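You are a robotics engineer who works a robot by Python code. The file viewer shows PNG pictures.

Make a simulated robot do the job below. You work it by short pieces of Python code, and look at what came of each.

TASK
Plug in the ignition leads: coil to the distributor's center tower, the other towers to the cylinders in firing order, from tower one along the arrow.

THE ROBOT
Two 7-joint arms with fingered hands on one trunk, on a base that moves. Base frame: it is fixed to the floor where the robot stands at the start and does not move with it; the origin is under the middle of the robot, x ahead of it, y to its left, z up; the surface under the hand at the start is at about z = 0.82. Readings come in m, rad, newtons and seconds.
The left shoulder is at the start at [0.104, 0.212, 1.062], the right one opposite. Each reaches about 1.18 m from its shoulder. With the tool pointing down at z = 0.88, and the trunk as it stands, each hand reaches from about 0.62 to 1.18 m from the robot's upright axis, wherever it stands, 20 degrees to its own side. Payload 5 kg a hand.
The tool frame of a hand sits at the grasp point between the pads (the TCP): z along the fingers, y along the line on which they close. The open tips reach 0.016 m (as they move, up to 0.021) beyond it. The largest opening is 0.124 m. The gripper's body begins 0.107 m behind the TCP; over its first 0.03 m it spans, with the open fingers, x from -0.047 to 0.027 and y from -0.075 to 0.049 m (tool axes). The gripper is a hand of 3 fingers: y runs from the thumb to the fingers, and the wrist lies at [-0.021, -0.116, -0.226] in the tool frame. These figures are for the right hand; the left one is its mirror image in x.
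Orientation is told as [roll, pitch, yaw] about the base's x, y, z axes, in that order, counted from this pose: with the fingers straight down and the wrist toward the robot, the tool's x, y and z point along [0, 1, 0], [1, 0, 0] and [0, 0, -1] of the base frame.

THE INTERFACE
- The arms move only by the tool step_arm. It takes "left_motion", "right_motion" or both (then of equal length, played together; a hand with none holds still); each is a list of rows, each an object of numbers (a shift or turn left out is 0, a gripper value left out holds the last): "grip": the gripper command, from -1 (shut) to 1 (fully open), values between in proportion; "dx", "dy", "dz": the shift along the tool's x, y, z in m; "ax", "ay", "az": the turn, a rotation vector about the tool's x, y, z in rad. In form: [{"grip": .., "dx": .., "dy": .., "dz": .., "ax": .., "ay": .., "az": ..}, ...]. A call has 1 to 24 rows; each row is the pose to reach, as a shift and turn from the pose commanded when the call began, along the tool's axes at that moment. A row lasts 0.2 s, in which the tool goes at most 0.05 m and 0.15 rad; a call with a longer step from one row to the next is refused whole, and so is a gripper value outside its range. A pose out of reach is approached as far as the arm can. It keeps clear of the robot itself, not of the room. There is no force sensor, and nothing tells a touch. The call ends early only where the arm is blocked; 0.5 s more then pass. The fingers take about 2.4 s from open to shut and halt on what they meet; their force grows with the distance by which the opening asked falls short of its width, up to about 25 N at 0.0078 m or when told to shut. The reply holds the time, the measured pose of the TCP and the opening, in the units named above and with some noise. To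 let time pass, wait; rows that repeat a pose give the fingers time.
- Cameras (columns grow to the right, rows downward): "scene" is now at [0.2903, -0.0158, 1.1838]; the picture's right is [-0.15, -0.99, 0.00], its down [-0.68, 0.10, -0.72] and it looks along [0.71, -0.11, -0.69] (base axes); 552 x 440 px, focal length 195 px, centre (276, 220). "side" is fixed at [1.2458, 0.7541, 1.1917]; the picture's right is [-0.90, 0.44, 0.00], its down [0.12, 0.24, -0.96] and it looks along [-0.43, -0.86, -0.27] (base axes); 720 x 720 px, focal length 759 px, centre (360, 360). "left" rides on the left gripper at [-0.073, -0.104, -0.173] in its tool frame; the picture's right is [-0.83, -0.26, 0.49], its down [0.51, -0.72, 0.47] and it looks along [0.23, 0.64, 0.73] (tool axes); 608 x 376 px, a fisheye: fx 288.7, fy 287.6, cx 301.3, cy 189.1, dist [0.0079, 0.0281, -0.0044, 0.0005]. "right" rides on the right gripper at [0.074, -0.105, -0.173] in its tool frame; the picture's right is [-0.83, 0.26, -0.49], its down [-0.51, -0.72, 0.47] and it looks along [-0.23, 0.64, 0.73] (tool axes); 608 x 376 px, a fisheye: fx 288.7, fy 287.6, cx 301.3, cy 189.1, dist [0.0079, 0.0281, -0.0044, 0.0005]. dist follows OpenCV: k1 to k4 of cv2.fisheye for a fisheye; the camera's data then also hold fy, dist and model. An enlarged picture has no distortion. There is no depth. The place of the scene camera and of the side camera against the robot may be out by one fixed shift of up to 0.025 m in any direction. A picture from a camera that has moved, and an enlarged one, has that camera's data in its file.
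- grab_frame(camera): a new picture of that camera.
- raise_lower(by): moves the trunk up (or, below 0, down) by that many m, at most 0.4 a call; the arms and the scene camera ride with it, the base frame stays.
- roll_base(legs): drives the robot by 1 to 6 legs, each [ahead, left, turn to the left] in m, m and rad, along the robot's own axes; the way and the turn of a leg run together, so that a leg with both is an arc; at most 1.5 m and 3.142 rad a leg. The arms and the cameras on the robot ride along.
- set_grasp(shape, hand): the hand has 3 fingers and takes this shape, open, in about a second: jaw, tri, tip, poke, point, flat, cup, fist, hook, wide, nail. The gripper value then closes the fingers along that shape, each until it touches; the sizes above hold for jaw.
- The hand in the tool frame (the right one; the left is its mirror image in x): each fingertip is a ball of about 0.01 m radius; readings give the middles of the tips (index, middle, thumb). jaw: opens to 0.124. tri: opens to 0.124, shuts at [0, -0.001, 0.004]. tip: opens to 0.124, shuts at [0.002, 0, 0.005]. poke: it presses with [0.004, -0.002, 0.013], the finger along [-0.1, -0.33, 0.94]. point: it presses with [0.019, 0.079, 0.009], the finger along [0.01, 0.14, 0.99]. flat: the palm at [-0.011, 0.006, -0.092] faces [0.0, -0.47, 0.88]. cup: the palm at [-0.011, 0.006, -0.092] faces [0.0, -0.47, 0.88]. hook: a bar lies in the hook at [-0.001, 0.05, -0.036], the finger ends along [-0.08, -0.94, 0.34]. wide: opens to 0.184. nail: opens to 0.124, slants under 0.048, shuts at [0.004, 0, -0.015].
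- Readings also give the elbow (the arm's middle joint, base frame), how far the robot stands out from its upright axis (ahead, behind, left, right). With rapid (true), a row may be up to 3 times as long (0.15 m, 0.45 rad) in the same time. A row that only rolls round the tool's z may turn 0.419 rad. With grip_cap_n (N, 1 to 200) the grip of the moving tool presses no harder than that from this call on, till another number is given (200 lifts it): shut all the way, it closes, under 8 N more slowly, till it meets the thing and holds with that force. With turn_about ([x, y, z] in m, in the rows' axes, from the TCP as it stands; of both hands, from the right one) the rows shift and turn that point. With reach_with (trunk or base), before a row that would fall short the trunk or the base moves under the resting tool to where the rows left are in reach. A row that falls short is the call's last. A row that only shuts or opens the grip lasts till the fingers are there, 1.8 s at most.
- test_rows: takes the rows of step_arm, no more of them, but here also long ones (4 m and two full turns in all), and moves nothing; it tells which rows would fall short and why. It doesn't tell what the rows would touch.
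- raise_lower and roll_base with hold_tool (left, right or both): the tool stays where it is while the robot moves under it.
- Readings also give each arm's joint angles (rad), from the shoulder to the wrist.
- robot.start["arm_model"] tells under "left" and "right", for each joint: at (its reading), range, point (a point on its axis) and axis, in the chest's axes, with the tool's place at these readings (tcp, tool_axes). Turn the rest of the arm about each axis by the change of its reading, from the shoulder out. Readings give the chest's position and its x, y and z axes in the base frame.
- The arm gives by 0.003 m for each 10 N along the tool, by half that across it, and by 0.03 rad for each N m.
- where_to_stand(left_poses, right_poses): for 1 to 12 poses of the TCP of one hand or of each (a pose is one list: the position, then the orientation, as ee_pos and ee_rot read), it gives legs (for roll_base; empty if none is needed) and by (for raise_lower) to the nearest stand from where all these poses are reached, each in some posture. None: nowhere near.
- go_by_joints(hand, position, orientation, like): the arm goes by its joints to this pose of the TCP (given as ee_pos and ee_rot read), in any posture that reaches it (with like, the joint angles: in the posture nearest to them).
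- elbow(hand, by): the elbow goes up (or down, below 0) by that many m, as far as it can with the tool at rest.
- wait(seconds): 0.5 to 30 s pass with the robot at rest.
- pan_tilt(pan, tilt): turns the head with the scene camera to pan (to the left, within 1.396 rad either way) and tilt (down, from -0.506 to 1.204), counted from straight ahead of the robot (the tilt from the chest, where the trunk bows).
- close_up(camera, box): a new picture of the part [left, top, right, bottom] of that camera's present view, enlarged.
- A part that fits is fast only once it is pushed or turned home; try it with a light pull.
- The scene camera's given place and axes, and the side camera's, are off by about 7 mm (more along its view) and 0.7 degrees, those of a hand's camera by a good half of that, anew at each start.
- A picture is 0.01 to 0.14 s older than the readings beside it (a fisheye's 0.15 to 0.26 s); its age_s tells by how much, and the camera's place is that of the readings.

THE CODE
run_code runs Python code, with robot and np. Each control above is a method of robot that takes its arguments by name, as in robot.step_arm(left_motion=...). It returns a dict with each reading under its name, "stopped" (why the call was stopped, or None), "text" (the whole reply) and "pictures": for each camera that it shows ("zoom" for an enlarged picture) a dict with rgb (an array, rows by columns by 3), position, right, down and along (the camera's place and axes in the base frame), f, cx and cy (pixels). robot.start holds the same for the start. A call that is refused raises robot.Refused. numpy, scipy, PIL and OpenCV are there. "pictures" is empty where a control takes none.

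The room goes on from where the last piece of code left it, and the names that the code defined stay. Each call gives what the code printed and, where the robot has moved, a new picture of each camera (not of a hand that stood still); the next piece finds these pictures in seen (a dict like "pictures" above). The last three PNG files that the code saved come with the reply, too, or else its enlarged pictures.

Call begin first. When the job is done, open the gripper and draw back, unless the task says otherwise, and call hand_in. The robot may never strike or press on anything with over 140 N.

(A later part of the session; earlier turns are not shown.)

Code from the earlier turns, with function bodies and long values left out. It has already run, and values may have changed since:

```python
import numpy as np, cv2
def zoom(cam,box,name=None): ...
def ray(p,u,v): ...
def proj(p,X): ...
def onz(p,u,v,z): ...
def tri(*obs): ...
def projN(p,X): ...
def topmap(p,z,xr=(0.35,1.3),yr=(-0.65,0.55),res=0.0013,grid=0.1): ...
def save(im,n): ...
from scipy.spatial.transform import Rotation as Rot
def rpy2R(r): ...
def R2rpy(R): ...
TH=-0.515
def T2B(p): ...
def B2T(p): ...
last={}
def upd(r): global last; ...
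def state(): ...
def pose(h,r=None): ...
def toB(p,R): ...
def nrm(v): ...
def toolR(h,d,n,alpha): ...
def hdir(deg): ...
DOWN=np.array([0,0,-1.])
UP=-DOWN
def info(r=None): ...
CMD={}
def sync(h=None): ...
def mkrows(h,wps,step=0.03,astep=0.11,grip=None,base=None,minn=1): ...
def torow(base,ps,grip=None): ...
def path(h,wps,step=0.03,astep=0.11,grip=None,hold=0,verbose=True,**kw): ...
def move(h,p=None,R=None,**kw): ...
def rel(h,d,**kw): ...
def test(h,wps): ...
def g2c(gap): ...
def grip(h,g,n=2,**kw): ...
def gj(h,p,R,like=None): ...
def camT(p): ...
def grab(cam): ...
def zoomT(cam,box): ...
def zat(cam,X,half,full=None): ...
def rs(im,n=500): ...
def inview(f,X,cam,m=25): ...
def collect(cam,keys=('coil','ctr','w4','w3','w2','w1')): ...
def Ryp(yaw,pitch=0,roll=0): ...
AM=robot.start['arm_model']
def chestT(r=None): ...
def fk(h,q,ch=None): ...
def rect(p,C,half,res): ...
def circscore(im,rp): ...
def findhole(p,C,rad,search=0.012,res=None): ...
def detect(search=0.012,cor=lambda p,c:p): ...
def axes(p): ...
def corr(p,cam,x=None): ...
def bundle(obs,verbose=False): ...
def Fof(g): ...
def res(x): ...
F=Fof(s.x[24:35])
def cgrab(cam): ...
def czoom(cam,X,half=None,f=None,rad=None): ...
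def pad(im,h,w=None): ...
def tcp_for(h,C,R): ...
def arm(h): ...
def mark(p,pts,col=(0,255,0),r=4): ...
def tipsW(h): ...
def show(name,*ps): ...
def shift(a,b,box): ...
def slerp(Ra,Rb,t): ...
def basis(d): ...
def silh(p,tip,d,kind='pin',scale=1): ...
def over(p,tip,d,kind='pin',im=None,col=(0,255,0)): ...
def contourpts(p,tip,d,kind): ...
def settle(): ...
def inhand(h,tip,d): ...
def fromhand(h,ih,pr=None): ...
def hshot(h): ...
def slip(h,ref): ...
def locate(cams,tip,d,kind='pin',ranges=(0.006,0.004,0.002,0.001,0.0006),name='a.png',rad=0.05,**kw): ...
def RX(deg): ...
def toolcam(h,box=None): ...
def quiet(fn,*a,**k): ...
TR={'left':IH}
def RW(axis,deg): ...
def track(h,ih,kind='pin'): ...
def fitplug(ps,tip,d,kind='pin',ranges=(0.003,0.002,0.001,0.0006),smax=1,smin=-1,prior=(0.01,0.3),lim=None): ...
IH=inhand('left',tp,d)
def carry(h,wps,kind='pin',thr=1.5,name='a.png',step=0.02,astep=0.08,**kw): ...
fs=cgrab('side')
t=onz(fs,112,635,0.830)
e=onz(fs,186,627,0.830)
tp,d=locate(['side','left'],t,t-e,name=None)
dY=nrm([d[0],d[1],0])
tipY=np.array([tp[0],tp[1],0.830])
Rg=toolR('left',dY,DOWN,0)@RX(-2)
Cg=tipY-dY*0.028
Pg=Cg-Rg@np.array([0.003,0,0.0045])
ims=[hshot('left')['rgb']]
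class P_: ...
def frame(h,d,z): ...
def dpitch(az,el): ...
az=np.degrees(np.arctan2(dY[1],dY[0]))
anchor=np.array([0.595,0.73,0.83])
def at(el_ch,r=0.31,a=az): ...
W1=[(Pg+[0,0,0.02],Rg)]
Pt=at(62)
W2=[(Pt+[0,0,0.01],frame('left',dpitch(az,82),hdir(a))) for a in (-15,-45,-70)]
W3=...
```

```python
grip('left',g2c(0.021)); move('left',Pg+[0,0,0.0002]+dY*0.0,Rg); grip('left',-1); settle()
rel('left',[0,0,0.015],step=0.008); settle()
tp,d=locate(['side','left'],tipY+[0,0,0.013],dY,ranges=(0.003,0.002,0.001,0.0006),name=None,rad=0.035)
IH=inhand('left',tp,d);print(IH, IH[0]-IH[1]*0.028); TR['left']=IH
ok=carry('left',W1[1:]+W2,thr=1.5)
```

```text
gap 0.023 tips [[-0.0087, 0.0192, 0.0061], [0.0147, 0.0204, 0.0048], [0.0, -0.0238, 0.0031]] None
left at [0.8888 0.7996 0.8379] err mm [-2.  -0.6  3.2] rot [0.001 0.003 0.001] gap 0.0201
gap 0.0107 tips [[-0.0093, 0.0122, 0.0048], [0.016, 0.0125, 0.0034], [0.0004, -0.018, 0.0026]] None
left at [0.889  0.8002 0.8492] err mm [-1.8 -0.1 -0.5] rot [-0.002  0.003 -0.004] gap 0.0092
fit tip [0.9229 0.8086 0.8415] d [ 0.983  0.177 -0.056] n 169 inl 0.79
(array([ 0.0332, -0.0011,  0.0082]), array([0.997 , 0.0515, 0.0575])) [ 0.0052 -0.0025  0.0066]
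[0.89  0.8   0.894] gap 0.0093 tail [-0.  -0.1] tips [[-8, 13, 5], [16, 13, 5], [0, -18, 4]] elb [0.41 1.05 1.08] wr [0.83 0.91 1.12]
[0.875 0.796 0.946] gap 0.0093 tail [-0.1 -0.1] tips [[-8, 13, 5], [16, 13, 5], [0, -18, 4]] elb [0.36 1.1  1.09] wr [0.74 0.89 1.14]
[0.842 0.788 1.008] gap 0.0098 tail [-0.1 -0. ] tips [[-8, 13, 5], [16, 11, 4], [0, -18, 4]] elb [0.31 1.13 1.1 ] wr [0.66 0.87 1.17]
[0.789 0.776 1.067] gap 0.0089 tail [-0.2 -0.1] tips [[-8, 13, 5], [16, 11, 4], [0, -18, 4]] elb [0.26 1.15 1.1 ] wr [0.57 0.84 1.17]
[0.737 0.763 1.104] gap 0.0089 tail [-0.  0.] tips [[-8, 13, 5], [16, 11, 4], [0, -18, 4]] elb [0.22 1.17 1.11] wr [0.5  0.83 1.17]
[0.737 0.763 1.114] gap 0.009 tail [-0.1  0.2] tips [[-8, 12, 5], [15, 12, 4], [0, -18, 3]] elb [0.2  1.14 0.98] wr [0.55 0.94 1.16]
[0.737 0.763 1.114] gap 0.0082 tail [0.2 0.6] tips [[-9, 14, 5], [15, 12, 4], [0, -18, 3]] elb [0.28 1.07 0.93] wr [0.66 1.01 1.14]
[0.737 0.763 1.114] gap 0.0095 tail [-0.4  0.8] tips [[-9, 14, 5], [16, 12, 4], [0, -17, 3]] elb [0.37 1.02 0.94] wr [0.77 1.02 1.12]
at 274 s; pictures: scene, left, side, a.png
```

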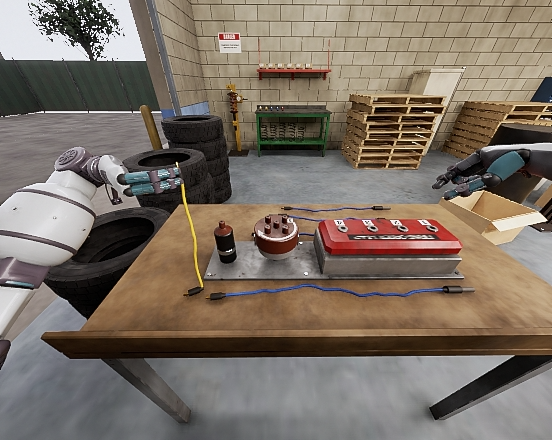

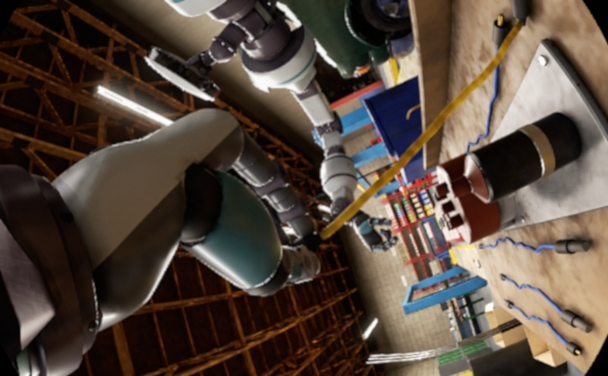

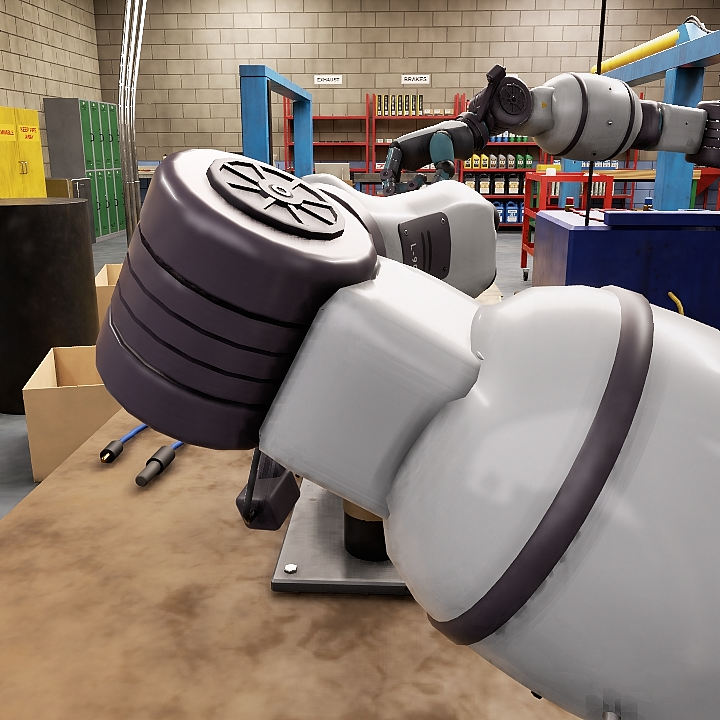

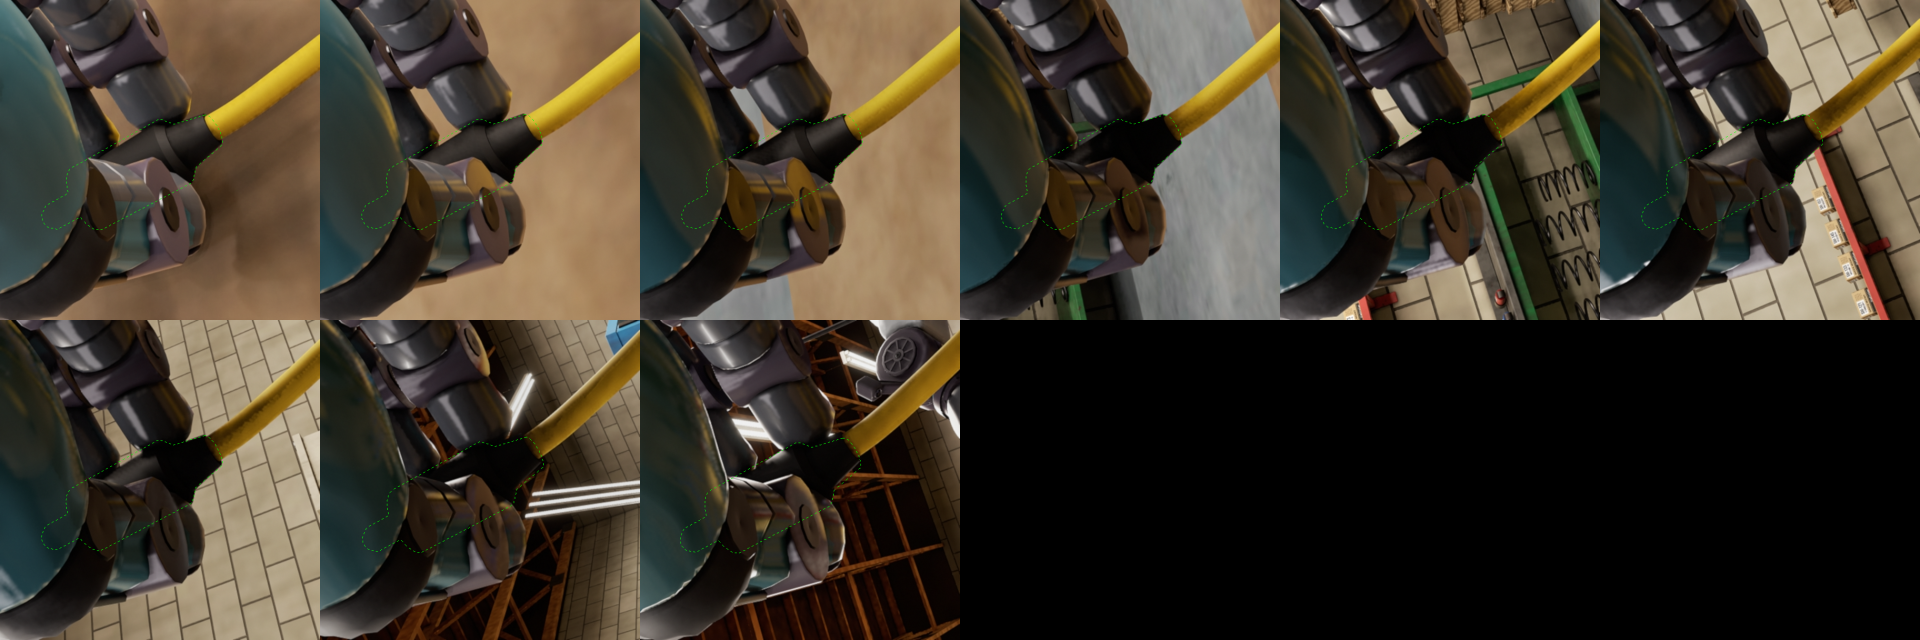

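```python
r=upd(robot.elbow(hand='left',by=0.2)); print(r['text'][:200]); arm('left'); print(pose('left')[0],CMD['left'][0],last['left_finger_gap'])
print(test('left',W3))
```

```text
time: 274.9
left_ee_pos: [1.0164, 0.3015, 1.1147]
left_ee_rot: [1.555, -0.145, 2.975]
left_finger_gap: 0.0086
left_shape: jaw
left_fingertips: [[-0.009, 0.0125, 0.0047], [0.0156, 0.0123, 0.0042], [0.0
left elbow [0.342 1.091 1.043] wrist [0.771 1.014 1.123] q [1.564, 0.96, -0.81, 1.379, 2.859, -1.595, -2.801]
[0.7361 0.763  1.1147] [0.7366 0.7634 1.1137] 0.0086
every row is in reach
left fingertips at the last pose, as now bent (base frame): [[1.028, 0.296, 1.074], [1.028, 0.297, 1.05], [0.998, 0.302, 1.065]]
at 275 s; pictures: scene, side
```

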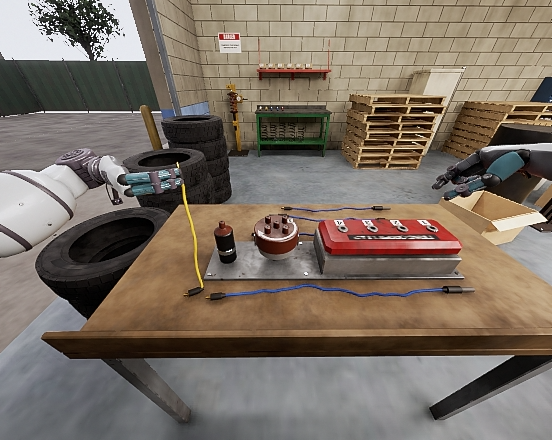

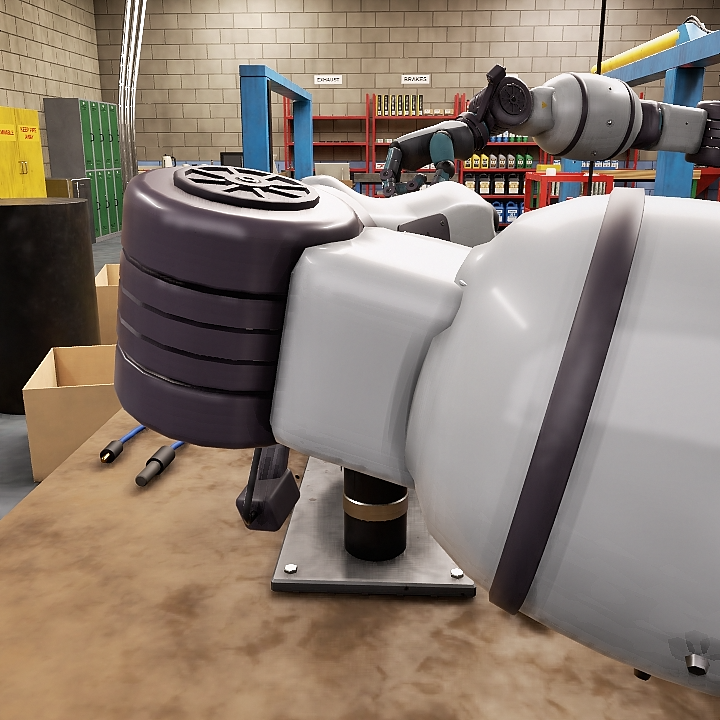

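```python
W3=[(Pt+[0.0,0,dz],frame('left',dpitch(15,el),hdir(-75))) for el,dz in [(60,0.01),(35,0.01),(10,0.01),(-10,0.005),(-30,-0.005),(-50,-0.02),(-70,-0.04),(-90,-0.06)]]
ok=carry('left',W3,thr=1.8,astep=0.11)
```

```text
[0.737 0.763 1.114] gap 0.0076 tail [0.1 0.1] tips [[-8, 13, 5], [16, 12, 4], [0, -18, 4]] elb [0.36 1.05 0.97] wr [0.78 1.01 1.08]
[0.737 0.763 1.114] gap 0.0089 tail [-0.5  0.1] tips [[-9, 13, 5], [16, 12, 4], [0, -18, 3]] elb [0.33 1.02 0.91] wr [0.76 1.   1.03]
!! stopped in row 3 (left hand): the arm was blocked; the commanded pose is now the measured one err [-0.0006  0.0044  0.0057] [ 0.0781 -0.291   0.0047] | time: 281.4
left_ee_pos: [1.0187, 0.3057, 1.1194]
left_ee_rot: [1.572, -1.095, 2.892]
left_finger_gap: 0.0092
left_shape: jaw
left_fingertips: [[-0.0091, 0.0126, 0.0048], [0.0149, 0.0118, 0.0044], [0.0, -0.0174, 0.0027]]
left_joint angles: [1.171, 0.696, -0.237, 1.426, 2.857, -1.367, -1.847]
left_el
[0.737 0.763 1.114] gap 0.0082 tail [-0.6 -0.5] tips [[-8, 13, 4], [15, 12, 4], [0, -17, 3]] elb [0.32 1.02 0.89] wr [0.75 1.   1.03]
STOP
at 284 s; pictures: scene, left, side, a.png
```

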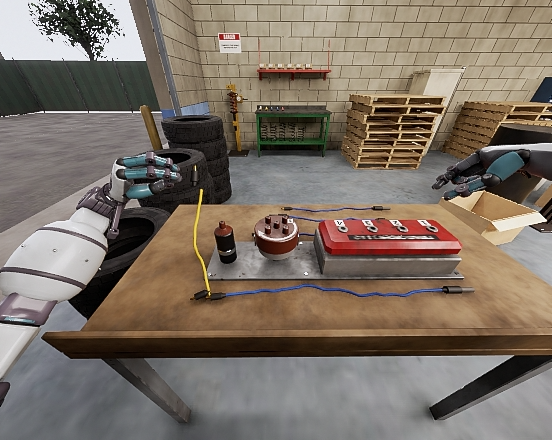

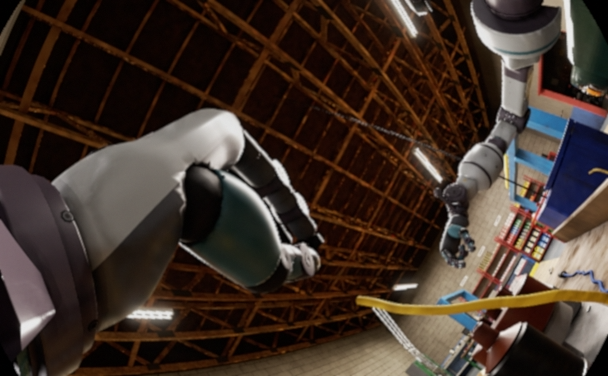

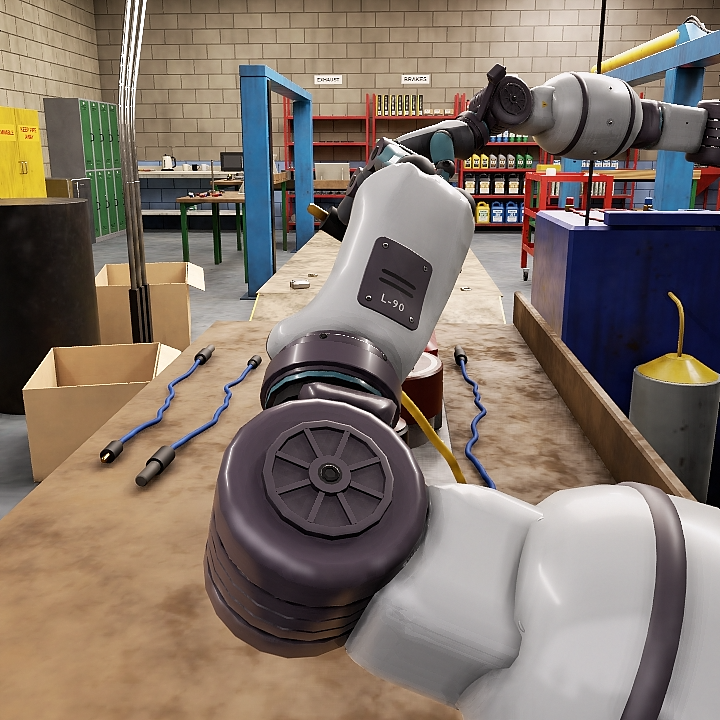

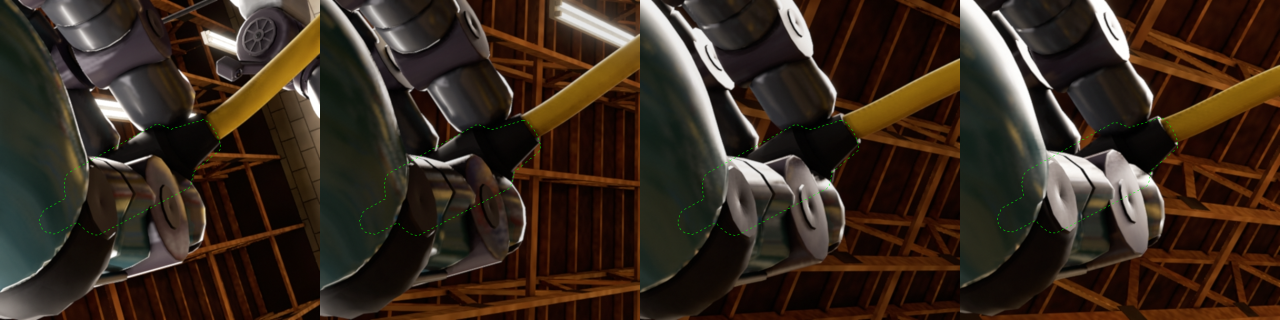

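```python
p,R=CMD['left']
move('left',p+[0,0.02,0.10],R,step=0.02); arm('left')
move('left',p+[0.03,0.06,0.12],frame('left',dpitch(15,60),hdir(-35)),step=0.02,grip=g2c(0.036)); arm('left')
Rn=Ryp(-20,-20)
print(test('left',[([0.78,0.9,1.18],Rn)]))
```

```text
!! stopped in row 3 (left hand): the arm was blocked; the commanded pose is now the measured one err [-0.0012 -0.0035 -0.0711] [ 0.0031 -0.0095  0.0151] | time: 286.0
left_ee_pos: [1.0258, 0.3206, 1.1483]
left_ee_rot: [1.571, -1.085, 2.908]
left_finger_gap: 0.0
left_shape: jaw
left_fingertips: [[-0.0042, 0.0067, 0.0048], [0.0158, 0.0015, 0.0035], [0.0014, -0.0059, 0.0021]]
left_joint angles: [1.19, 0.691, -0.183, 1.433, 2.826, -1.358, -1.791]
left_elb
left elbow [0.329 1.017 0.9  ] wrist [0.744 1.021 1.055] q [1.19, 0.691, -0.183, 1.433, 2.826, -1.358, -1.791]
left at [0.7654 0.8279 1.2386] err mm [-0.6  0.1 -0.8] rot [ 0.001 -0.001 -0.002] gap 0.0344
left elbow [0.348 1.061 0.982] wrist [0.679 1.063 1.276] q [1.393, 0.806, -0.087, 1.571, 2.215, -1.339, -1.815]
every row is in reach
left fingertips at the last pose, as now bent (base frame): [[1.133, 0.371, 1.183], [1.152, 0.387, 1.183], [1.105, 0.418, 1.165]]
at 289 s; pictures: scene, left, side
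```

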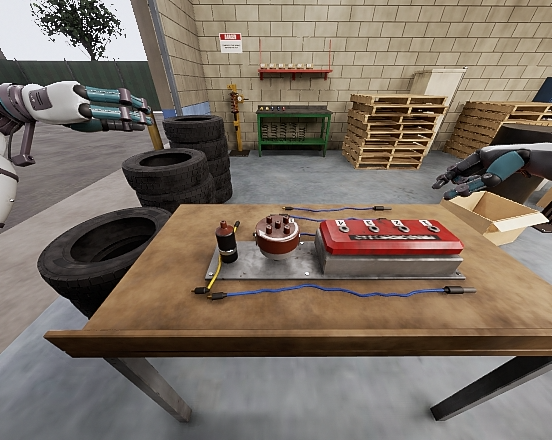

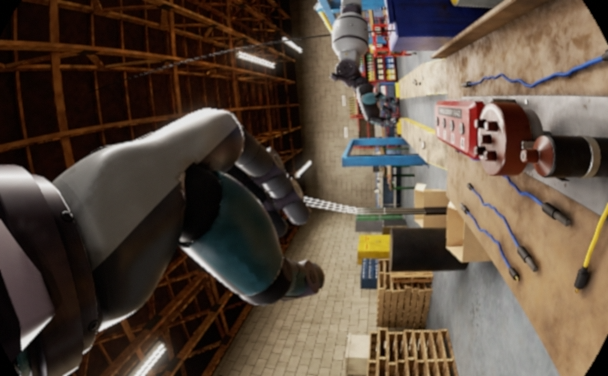

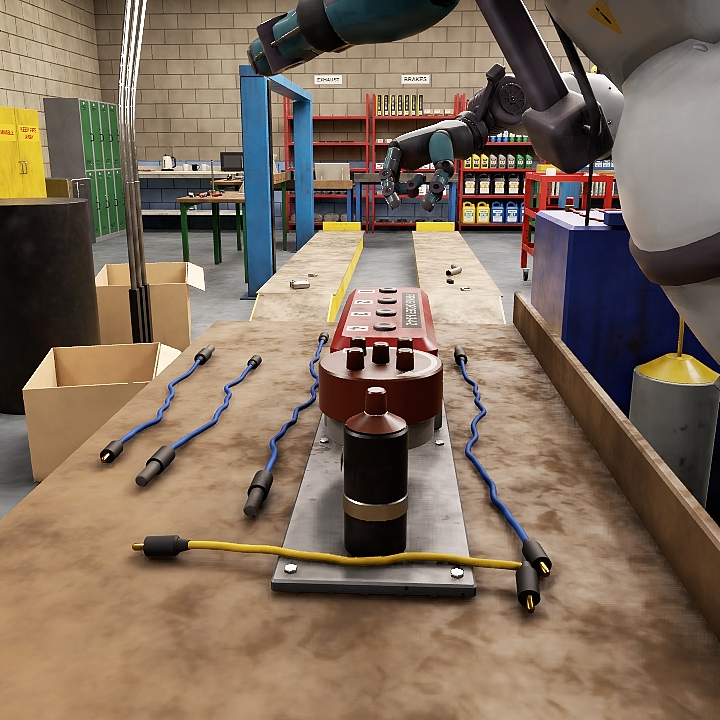

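```python
def sdbox(P,lo,hi):
    q=np.maximum(np.array(lo)-P,P-np.array(hi)); return np.linalg.norm(np.maximum(q,0),axis=-1)+np.minimum(q.max(-1),0)
def sdcyl(P,c,r,z1):
    q=np.stack([np.linalg.norm(P[...,:2]-np.array(c[:2]),axis=-1)-r,P[...,2]-z1],-1); return np.linalg.norm(np.maximum(q,0),axis=-1)+np.minimum(q.max(-1),0)
def sdf(P):
    return {'table':sdbox(P,[0.45,-0.35,0.72],[1.10,0.96,0.821]),'lip':sdbox(P,[0.45,-0.35,0.75],[0.485,0.96,0.905]),
            'cover':sdbox(P,[0.66,-0.04,0.8],[0.81,0.385,0.953]),'dist':sdcyl(P,F['ctr'],0.075,0.975),'coil':sdcyl(P,F['coil'],0.03,0.975)}
def handsph(h,p,R):
    s=1 if h=='right' else -1
    S=[([0.074,-0.105,-0.173],0.025),([0.03,-0.10,-0.185],0.02),([-0.021,-0.116,-0.226],0.058),([-0.018,-0.075,-0.175],0.042),([-0.01,-0.03,-0.14],0.035),([-0.008,0.02,-0.115],0.032),([-0.01,-0.045,-0.09],0.02),([0.0,0.055,-0.05],0.02)]
    return [(p+R@(np.array(c)*[s,1,1]),r) for c,r in S]
def spheres(h,q,ch=None):
    p,R,P,A=fk(h,q,ch); S=[]
    for t in np.linspace(0.3,1,5): S.append((P[1]+(P[3]-P[1])*t,0.075,'upper'))
    for t,r in zip(np.linspace(0.15,0.9,6),(0.06,0.06,0.07,0.078,0.07,0.05)): S.append((P[3]+(P[5]-P[3])*t,r,'fore'))
    for i,(c,r) in enumerate(handsph(h,p,R)): S.append((c,r,'cam' if i<2 else 'hand'))
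    return S
def clear(h,q=None,ch=None):
    S=spheres(h,last[h+'_joint angles'] if q is None else q,ch); P=np.array([s[0] for s in S]); r=np.array([s[1] for s in S]); out={}
    for k,dv in sdf(P).items():
        for i,x in enumerate(dv-r):
            g='arm' if S[i][2] in('upper','fore') else 'hand'
            if g not in out or x<out[g][0]: out[g]=(round(float(x),3),S[i][2],k)
    return out
def path(h,wps,step=0.03,astep=0.11,grip=None,hold=0,verbose=True,guard=0.035,**kw):
    poses=mkrows(h,wps,step,astep); poses+= [poses[-1]]*hold
    i=0; c0=clear(h)['arm'][0]
    while i<len(poses):
        n=int(np.clip((c0-0.02)/0.018,2,12)); ch=poses[i:i+n]; i+=n
        r=upd(robot.step_arm(**{h+'_motion':[torow(CMD[h],ps,grip) for ps in ch]},**kw))
        p,R=pose(h); e=p-ch[-1][0]; ea=Rot.from_matrix(R@ch[-1][1].T).as_rotvec()
        if not r['stopped'] and (np.linalg.norm(e)>0.012 or np.linalg.norm(ea)>0.05):
            settle(); p,R=pose(h); e=p-ch[-1][0]; ea=Rot.from_matrix(R@ch[-1][1].T).as_rotvec()
        if r['stopped'] or np.linalg.norm(e)>0.012 or np.linalg.norm(ea)>0.06:
            print('!!',r['stopped'],'err',e,ea,r[h+'_joint angles'],clear(h), r['text'].split('time:')[0][:300]); sync(h); return False
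        CMD[h]=ch[-1]; c=clear(h)
        if c['arm'][0]<guard and c['arm'][0]<c0-0.002 and i<len(poses): print('!! guard',c); return False
        c0=c['arm'][0]
    if verbose: print(h,'at',p,'err mm',(e*1000).round(1),'gap',r[h+'_finger_gap'],'q',np.round(r[h+'_joint angles'],2).tolist(),c)
    return True
print(clear('left',[1.171, 0.696, -0.237, 1.426, 2.857, -1.367, -1.847]),clear('left'))
r=upd(robot.elbow(hand='left',by=0.2)); arm('left'); sync('left')
move('left',[0.76,0.86,1.2],Ryp(-20,-20)); 
r=upd(robot.elbow(hand='left',by=0.2)); arm('left'); sync('left')
```

```text
{'arm': (0.001, 'fore', 'lip'), 'hand': (0.144, 'cam', 'table')} {'arm': (0.088, 'upper', 'lip'), 'hand': (0.304, 'hand', 'coil')}
left elbow [0.269 1.155 1.141] wrist [0.68  1.064 1.276] q [1.82, 1.213, -0.969, 1.573, 2.854, -1.049, -2.251]
left at [0.7613 0.8593 1.201 ] err mm [ 1.3 -0.7  1. ] gap 0.0344 q [2.16, 1.26, -1.2, 1.9, 1.42, -1.01, 0.34] {'arm': (0.316, 'upper', 'lip'), 'hand': (0.313, 'hand', 'coil')}
left elbow [0.214 1.158 1.303] wrist [0.593 0.941 1.375] q [2.948, 1.237, -2.136, 1.895, 1.574, -0.754, 0.363]
at 298 s; pictures: scene, left, side
```

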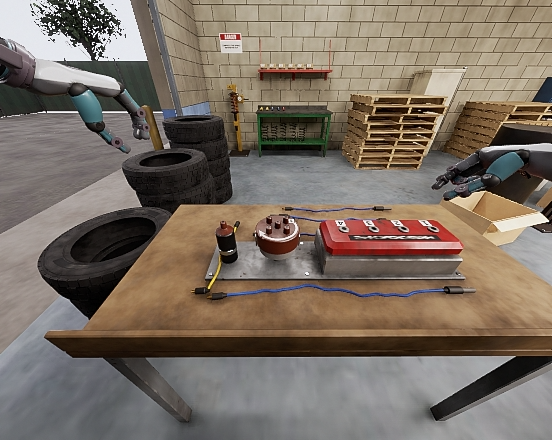

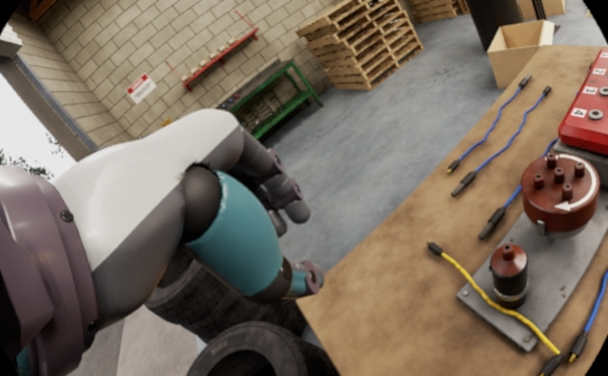

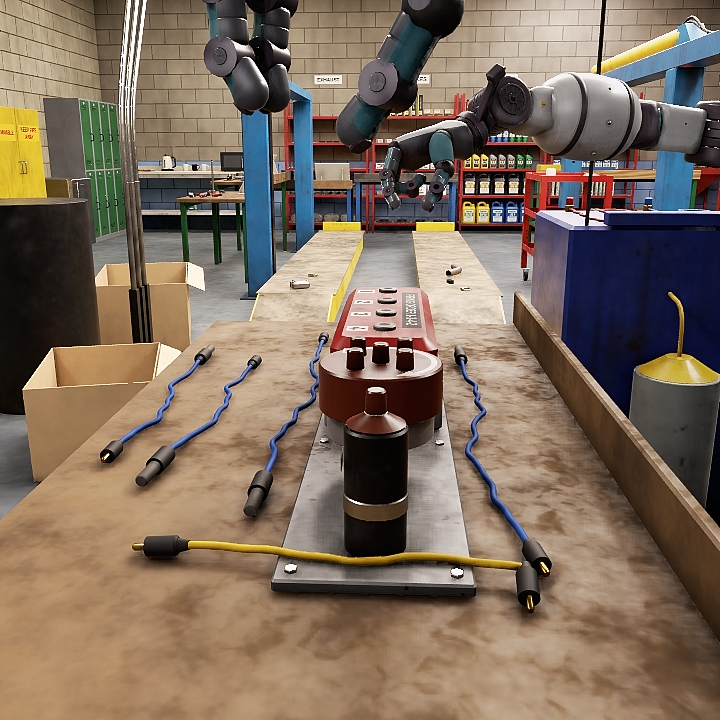

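```python
fs=cgrab('side'); t=onz(fs,531,608,0.829); e=onz(fs,524,566,0.834); print(t,e)
tp,d=locate(['side','scene'],t,t-e,name='b.png',rad=0.04)
def chest_at(u,v,hd=0,dz=0):
    # chest pose for a stand; dz relative to the height with chest z=1.19
    z=1.19+dz; pitch=0.551-(z-1.186)*0.90; x=0.0655-(z-1.186)*0.22
    Q=Rot.from_euler('z',hd).as_matrix()
    return np.array([u,v,0])+Q@[x,0,z], Q@Rot.from_euler('y',pitch).as_matrix()
def ik(h,p,R,q0,ch=None,it=60,w=0.3):
    rg=np.array(AM[h]['range']); q=np.array(q0,float); mid=rg.mean(1); half=(rg[:,1]-rg[:,0])/2
    for i in range(it):
        p1,R1,P,A=fk(h,q,ch); e=np.r_[p-p1,Rot.from_matrix(R@R1.T).as_rotvec()*0.3]
        if np.abs(e).max()<2e-4 and i>3: break
        J=np.vstack([np.cross(A,p1-P).T,A.T*0.3]); Ji=J.T@np.linalg.inv(J@J.T+1e-4*np.eye(6)); dq=Ji@e
        q=np.clip(q+dq*min(1,0.35/(np.abs(dq).max()+1e-9)),rg[:,0],rg[:,1])
    return q,np.abs(e).max()
def margin(h,q):
    rg=np.array(AM[h]['range']); return np.minimum(q-rg[:,0],rg[:,1]-q).min()
def postures(h,p,R,ch=None,n=25,seed=0,minclear=0.06):
    rg=np.array(AM[h]['range']); rs_=np.random.RandomState(seed); out=[]
    for i in range(n):
        q,e=ik(h,p,R,rg[:,0]+(rg[:,1]-rg[:,0])*(0.15+0.7*rs_.rand(7)),ch)
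        if e<1e-3:
            c=clear(h,q,ch)
            if c['arm'][0]>minclear: out.append((margin(h,q),q,c,fk(h,q,ch)[2][3]))
    out.sort(key=lambda o:-o[0]); return out
def showp(o,k=2):
    if not o: print('  none')
    for m,q,c,e in o[:k]: print('  m %.2f'%m,q.round(2),'elb',e.round(2),c)
print(chestT(),chest_at(-0.0024,0.5))
dN=nrm([d[0],d[1],0]); tipN=np.array([tp[0],tp[1],0.830]); CN=tipN-dN*0.028
RgN=toolR('left',dN,DOWN,35); RiN=toolR('left',DOWN,hdir(-60),35)
for st in [(0,0.5,0,0),(-0.15,0.45,0,0),(-0.15,0.3,0,0),(-0.15,0.3,0,0.1),(-0.2,0.3,0.3,0.1)]:
    print(st); showp(postures('left',CN,RgN,chest_at(*st),14),1); showp(postures('left',F['coil']+[0,0,0.02],RiN,chest_at(*st),14),1)
```

```text
[0.6056 0.7507 0.829 ] [0.6032 0.6963 0.834 ]
fit tip [0.6062 0.753  0.8277] d [ 0.062  0.983 -0.173] n 264 inl 0.84
(array([0.0625, 0.5031, 1.1891]), array([[ 0.8541, -0.008 ,  0.5202],
       [ 0.007 ,  0.9999,  0.004 ],
       [-0.5202,  0.0001,  0.8541]])) (array([0.0622, 0.5   , 1.19  ]), array([[ 0.8539,  0.    ,  0.5205],
       [ 0.    ,  1.    ,  0.    ],
       [-0.5205,  0.    ,  0.8539]]))
(0, 0.5, 0, 0)
  m 0.02 [-0.63  2.55  0.7   2.31  0.74 -1.52  1.62] elb [0.47 0.96 1.31] {'arm': (0.1, 'fore', 'lip'), 'hand': (-0.0, 'cam', 'lip')}
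  m 0.26 [ 1.53  1.16 -1.06  2.25  0.54 -0.91  2.15] elb [0.27 1.14 1.07] {'arm': (0.116, 'fore', 'lip'), 'hand': (0.047, 'hand', 'coil')}
(-0.15, 0.45, 0, 0)
  m 0.00 [-0.59  2.57  0.64  1.96  0.78 -1.21  1.41] elb [0.32 0.9  1.33] {'arm': (0.102, 'fore', 'lip'), 'hand': (-0.0, 'cam', 'lip')}
  m 0.68 [ 1.67  1.03 -1.13  1.84  0.75 -0.72  1.87] elb [0.19 1.05 1.07] {'arm': (0.122, 'fore', 'lip'), 'hand': (0.047, 'hand', 'coil')}
(-0.15, 0.3, 0, 0)
  m 0.10 [-0.42  2.47  0.31  1.94 -2.47  0.94 -1.72] elb [0.26 0.8  1.37] {'arm': (0.106, 'fore', 'lip'), 'hand': (-0.0, 'cam', 'lip')}
  m 0.81 [ 1.42  1.13 -0.79  1.7  -2.03  0.65 -1.76] elb [0.12 0.93 1.05] {'arm': (0.123, 'fore', 'lip'), 'hand': (0.047, 'hand', 'coil')}
(-0.15, 0.3, 0, 0.1)
  m 0.73 [ 1.45  1.01 -1.36  1.78  0.33 -1.28  0.74] elb [0.15 0.9  1.13] {'arm': (0.082, 'fore', 'lip'), 'hand': (-0.0, 'cam', 'lip')}
  m 0.74 [ 1.66  1.15 -1.42  1.58 -2.13  0.31 -1.53] elb [0.13 0.93 1.2 ] {'arm': (0.162, 'fore', 'lip'), 'hand': (0.047, 'hand', 'coil')}
(-0.2, 0.3, 0.3, 0.1)
  m 0.79 [ 1.51  0.52 -1.31  1.44  0.3  -1.21  0.49] elb [0.1  0.83 1.08] {'arm': (0.077, 'fore', 'lip'), 'hand': (-0.0, 'cam', 'lip')}
  m 0.74 [ 1.31  0.33 -0.48  1.2   0.96 -0.84  0.79] elb [0.1  0.76 1.01] {'arm': (0.11, 'fore', 'lip'), 'hand': (0.047, 'hand', 'coil')}
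at 298 s; pictures: b.png
```

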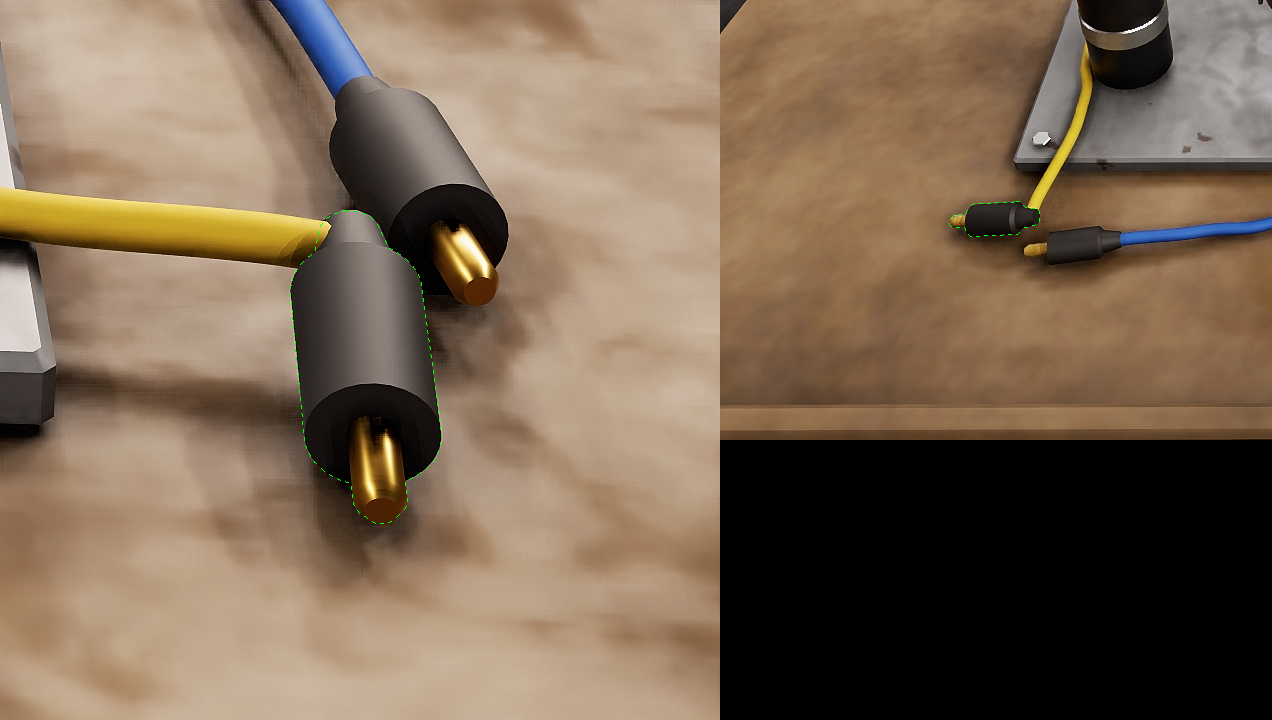

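```python
def base_T():
    b=last['robot x, y, heading']; return B2T([b[0],b[1],0])[:2], b[2]-TH
def drive(u,v,hd=0,**kw):
    b,h0=base_T(); dv=np.array([u,v])-b; c,s=np.cos(h0),np.sin(h0); loc=[c*dv[0]+s*dv[1],-s*dv[0]+c*dv[1]]
    legs=[[float(loc[0]),float(loc[1]),0.0]]
    if abs(hd-h0)>0.03: legs.append([0.0,0.0,float(hd-h0)])
    upd(robot.roll_base(legs=legs,**kw)); sync(); print('base',base_T(),last['stopped'])
def trunk(by,**kw): upd(robot.raise_lower(by=by,**kw)); sync(); print('chest',chestT()[0],last['stopped'])
trunk(0.10); drive(-0.15,0.32); print(chestT(),chest_at(-0.15,0.32,0,0.1))
upd(robot.set_grasp(shape='tip',hand='left')); grip('left',g2c(0.034)); sync()
CN=tp-d*0.028; dN=nrm(d); print(CN)
for al,yw in [(25,0),(30,0),(35,10),(45,15)]:
    R=RW(UP,yw)@toolR('left',[dN[0],dN[1],0],DOWN,al); S=handsph('left',CN,R); P=np.array([s[0] for s in S]); r=np.array([s[1] for s in S])
    print(al,yw,{k:(v-r).min().round(3) for k,v in sdf(P).items()})
robot.pan_tilt(pan=0.3,tilt=0.55)
```

```text
chest [0.0393 0.5031 1.2918] None
base (array([-0.1492,  0.3189]), 0.0050000000000000044) None
(array([-0.1096,  0.3162,  1.2906]), array([[ 0.9199, -0.0062,  0.3921],
       [ 0.0059,  0.9999,  0.0017],
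       [-0.3921,  0.0007,  0.9199]])) (array([-0.1074,  0.32  ,  1.29  ]), array([[ 0.8972,  0.    ,  0.4416],
       [ 0.    ,  1.    ,  0.    ],
       [-0.4416,  0.    ,  0.8972]]))
gap 0.0333 tips [[-0.0007, 0.0272, 0.0055], [0.0126, -0.0043, -0.0565], [-0.0004, -0.0273, 0.0037]] None
[0.6044 0.7255 0.8326]
25 0 {'table': np.float64(0.037), 'lip': np.float64(0.028), 'cover': np.float64(0.243), 'dist': np.float64(0.099), 'coil': np.float64(0.03)}
30 0 {'table': np.float64(0.035), 'lip': np.float64(0.016), 'cover': np.float64(0.235), 'dist': np.float64(0.092), 'coil': np.float64(0.029)}
35 10 {'table': np.float64(0.033), 'lip': np.float64(0.017), 'cover': np.float64(0.197), 'dist': np.float64(0.082), 'coil': np.float64(0.027)}
45 15 {'table': np.float64(0.027), 'lip': np.float64(0.026), 'cover': np.float64(0.169), 'dist': np.float64(0.066), 'coil': np.float64(0.024)}
at 307 s; pictures: scene, right, left, side
```

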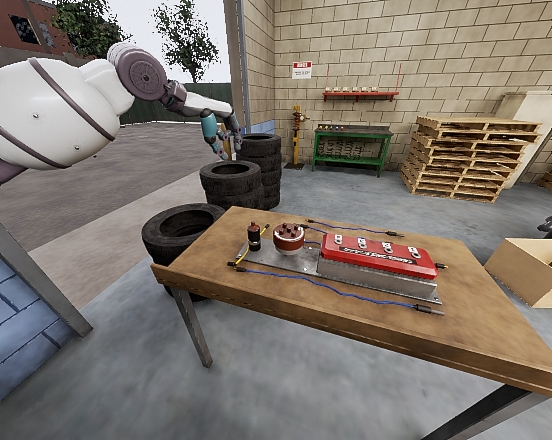

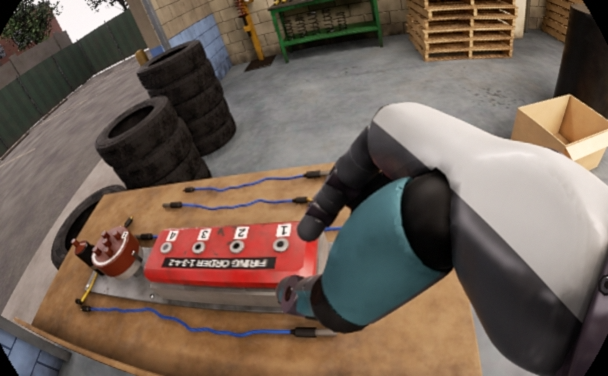

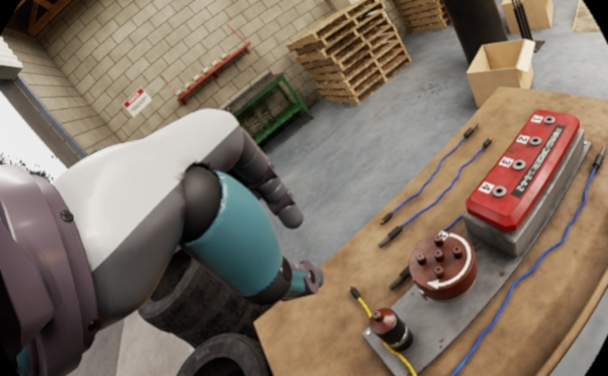

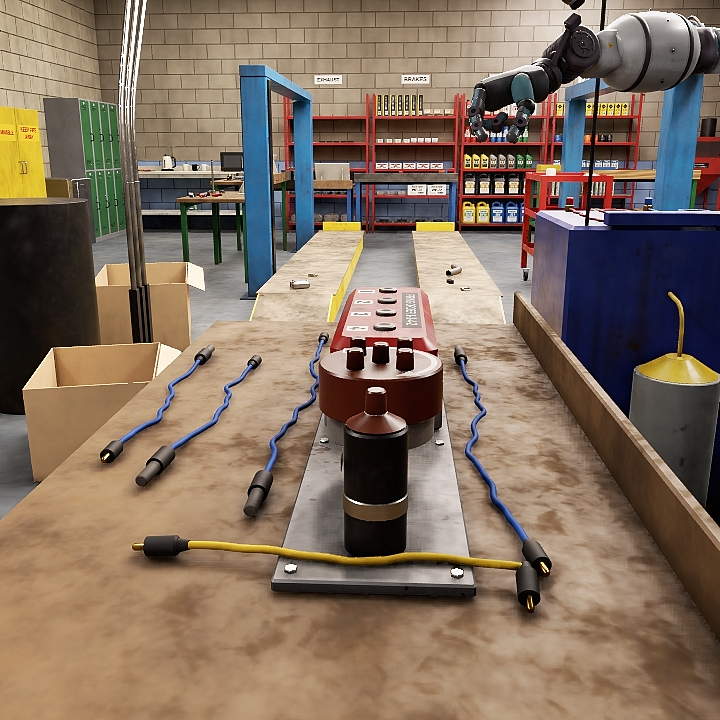

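```python
def chest_at(u,v,hd=0,z=1.29):
    pitch=np.interp(z,[0.9,1.073,1.186,1.29,1.38],[0.72,0.6525,0.551,0.403,0.2]); x=np.interp(z,[0.9,1.073,1.186,1.29,1.38],[0.12,0.091,0.0655,0.040,0.0])
    Q=Rot.from_euler('z',hd).as_matrix()
    return np.array([u,v,0])+Q@[x,0,z], Q@Rot.from_euler('y',pitch).as_matrix()
RgN=toolR('left',[dN[0],dN[1],0],DOWN,25)
TIPC={'left':np.array([-0.0012,-0.001,0.0042]),'right':np.array([0.0012,-0.001,0.0042])}
PN=tcp_for('left',CN,RgN)
print(test('left',[(PN+[0,0,0.25],RgN),(PN,RgN)]))
move('left',PN+[0,0,0.25],RgN) and move('left',PN+[0,0,0.08],RgN) and move('left',PN+[0,0,0.022],RgN,step=0.015); settle()
a=czoom('side',CN+[0,0,0.01],60);b=czoom('left',CN,50);T=tipsW('left');print(T,CN)
show('a.png',mark(a,T+[CN]),over(b,tp,d,im=mark(b,T+[CN])))
```

```text
every row is in reach
left fingertips at the last pose, as now bent (base frame): [[0.908, 0.318, 0.832], [0.874, 0.325, 0.894], [0.862, 0.349, 0.835]]
left at [0.6045 0.7232 1.0883] err mm [-0.9 -1.6  1.4] gap 0.0349 q [1.78, 1.1, -1.28, 1.92, 0.81, -1.44, 0.57] {'arm': (0.307, 'fore', 'lip'), 'hand': (0.145, 'hand', 'coil')}
left at [0.6058 0.7246 0.9175] err mm [ 0.4 -0.1  0.6] gap 0.0349 q [1.56, 1.08, -1.37, 1.86, 0.59, -1.25, 0.72] {'arm': (0.175, 'fore', 'lip'), 'hand': (0.028, 'hand', 'coil')}
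left at [0.6061 0.7246 0.8603] err mm [ 0.7 -0.1  1.4] gap 0.0349 q [1.5, 1.05, -1.41, 1.81, 0.52, -1.18, 0.77] {'arm': (0.127, 'fore', 'lip'), 'hand': (0.028, 'hand', 'coil')}
[array([0.6332, 0.7242, 0.8546]), array([0.6013, 0.7127, 0.9168]), array([0.578 , 0.7273, 0.858 ])] [0.6044 0.7255 0.8326]
at 313 s; pictures: scene, left, side, a.png
```

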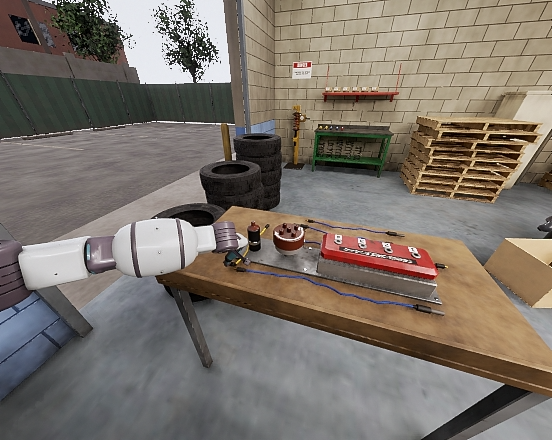

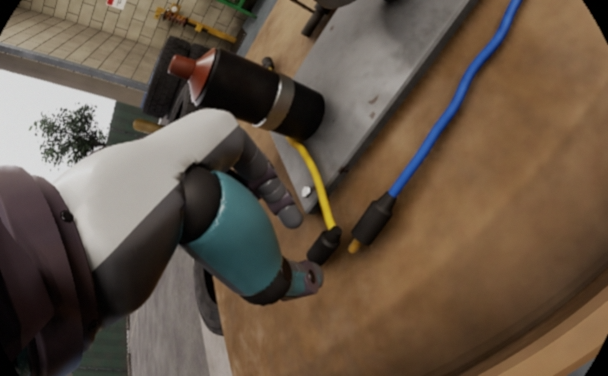

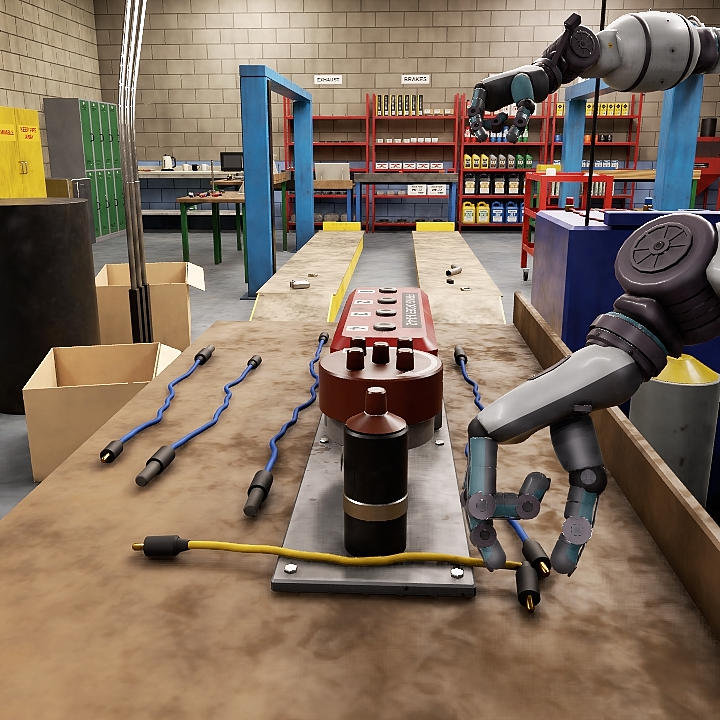

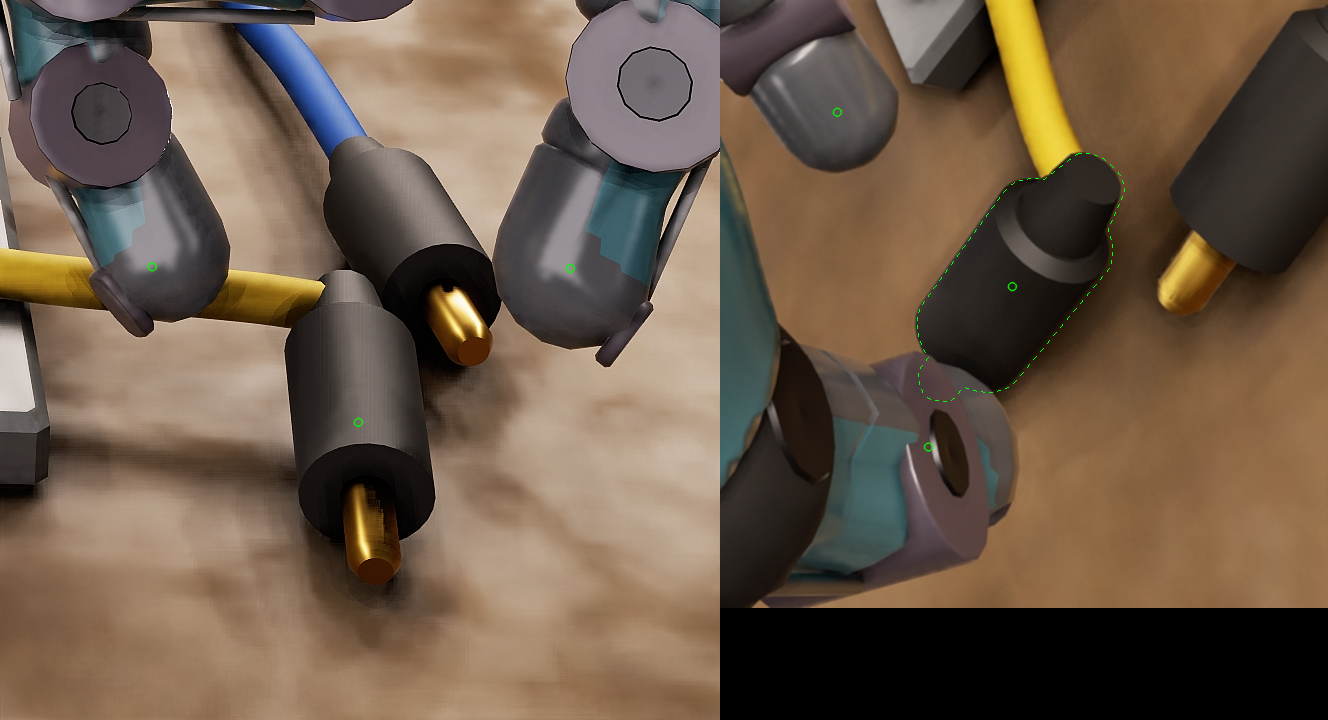

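```python
move('left',PN+[0,0,-0.001],RgN,step=0.008); settle()
a0=czoom('side',CN,60)
grip('left',g2c(0.023)); grip('left',-1); settle(); a1=czoom('side',CN,60)
rel('left',[0,0,0.02],step=0.008); settle(); print(last['left_fingertips'],last['left_finger_gap'])
t1,d1=locate(['side','left'],tp+[0,0,0.02],d,ranges=(0.003,0.002,0.001,0.0006),name='b.png',rad=0.035)
IH=inhand('left',t1,d1);print(IH, IH[0]-IH[1]*0.028); TR['left']=IH
show('a.png',a0,a1)
```

```text
left at [0.6062 0.7225 0.8369] err mm [ 0.8 -2.3  1. ] gap 0.035 q [1.47, 1.04, -1.41, 1.78, 0.48, -1.16, 0.79] {'arm': (0.106, 'fore', 'lip'), 'hand': (0.028, 'hand', 'coil')}
gap 0.0219 tips [[-0.0027, 0.0219, 0.0066], [0.0134, -0.004, -0.0563], [-0.0001, -0.0243, 0.0044]] None
gap 0.0094 tips [[-0.004, 0.0167, 0.0057], [0.0118, -0.0037, -0.0662], [0.0037, -0.0138, 0.0028]] None
left at [0.6067 0.7248 0.8561] err mm [1.3 0.1 0.2] gap 0.0096 q [1.48, 1.05, -1.39, 1.8, 0.51, -1.18, 0.77] {'arm': (0.124, 'fore', 'lip'), 'hand': (0.027, 'hand', 'coil')}
[[-0.0032, 0.0166, 0.0059], [0.0126, -0.0022, -0.0708], [0.0023, -0.0162, 0.003]] 0.0095
fit tip [0.6057 0.755  0.8519] d [ 0.057  0.998 -0.035] n 129 inl 0.78
(array([ 0.0257, -0.0016,  0.0164]), array([ 0.8909, -0.006 ,  0.4541])) [ 0.0007 -0.0015  0.0037]
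at 320 s; pictures: scene, left, side, b.png, a.png
```

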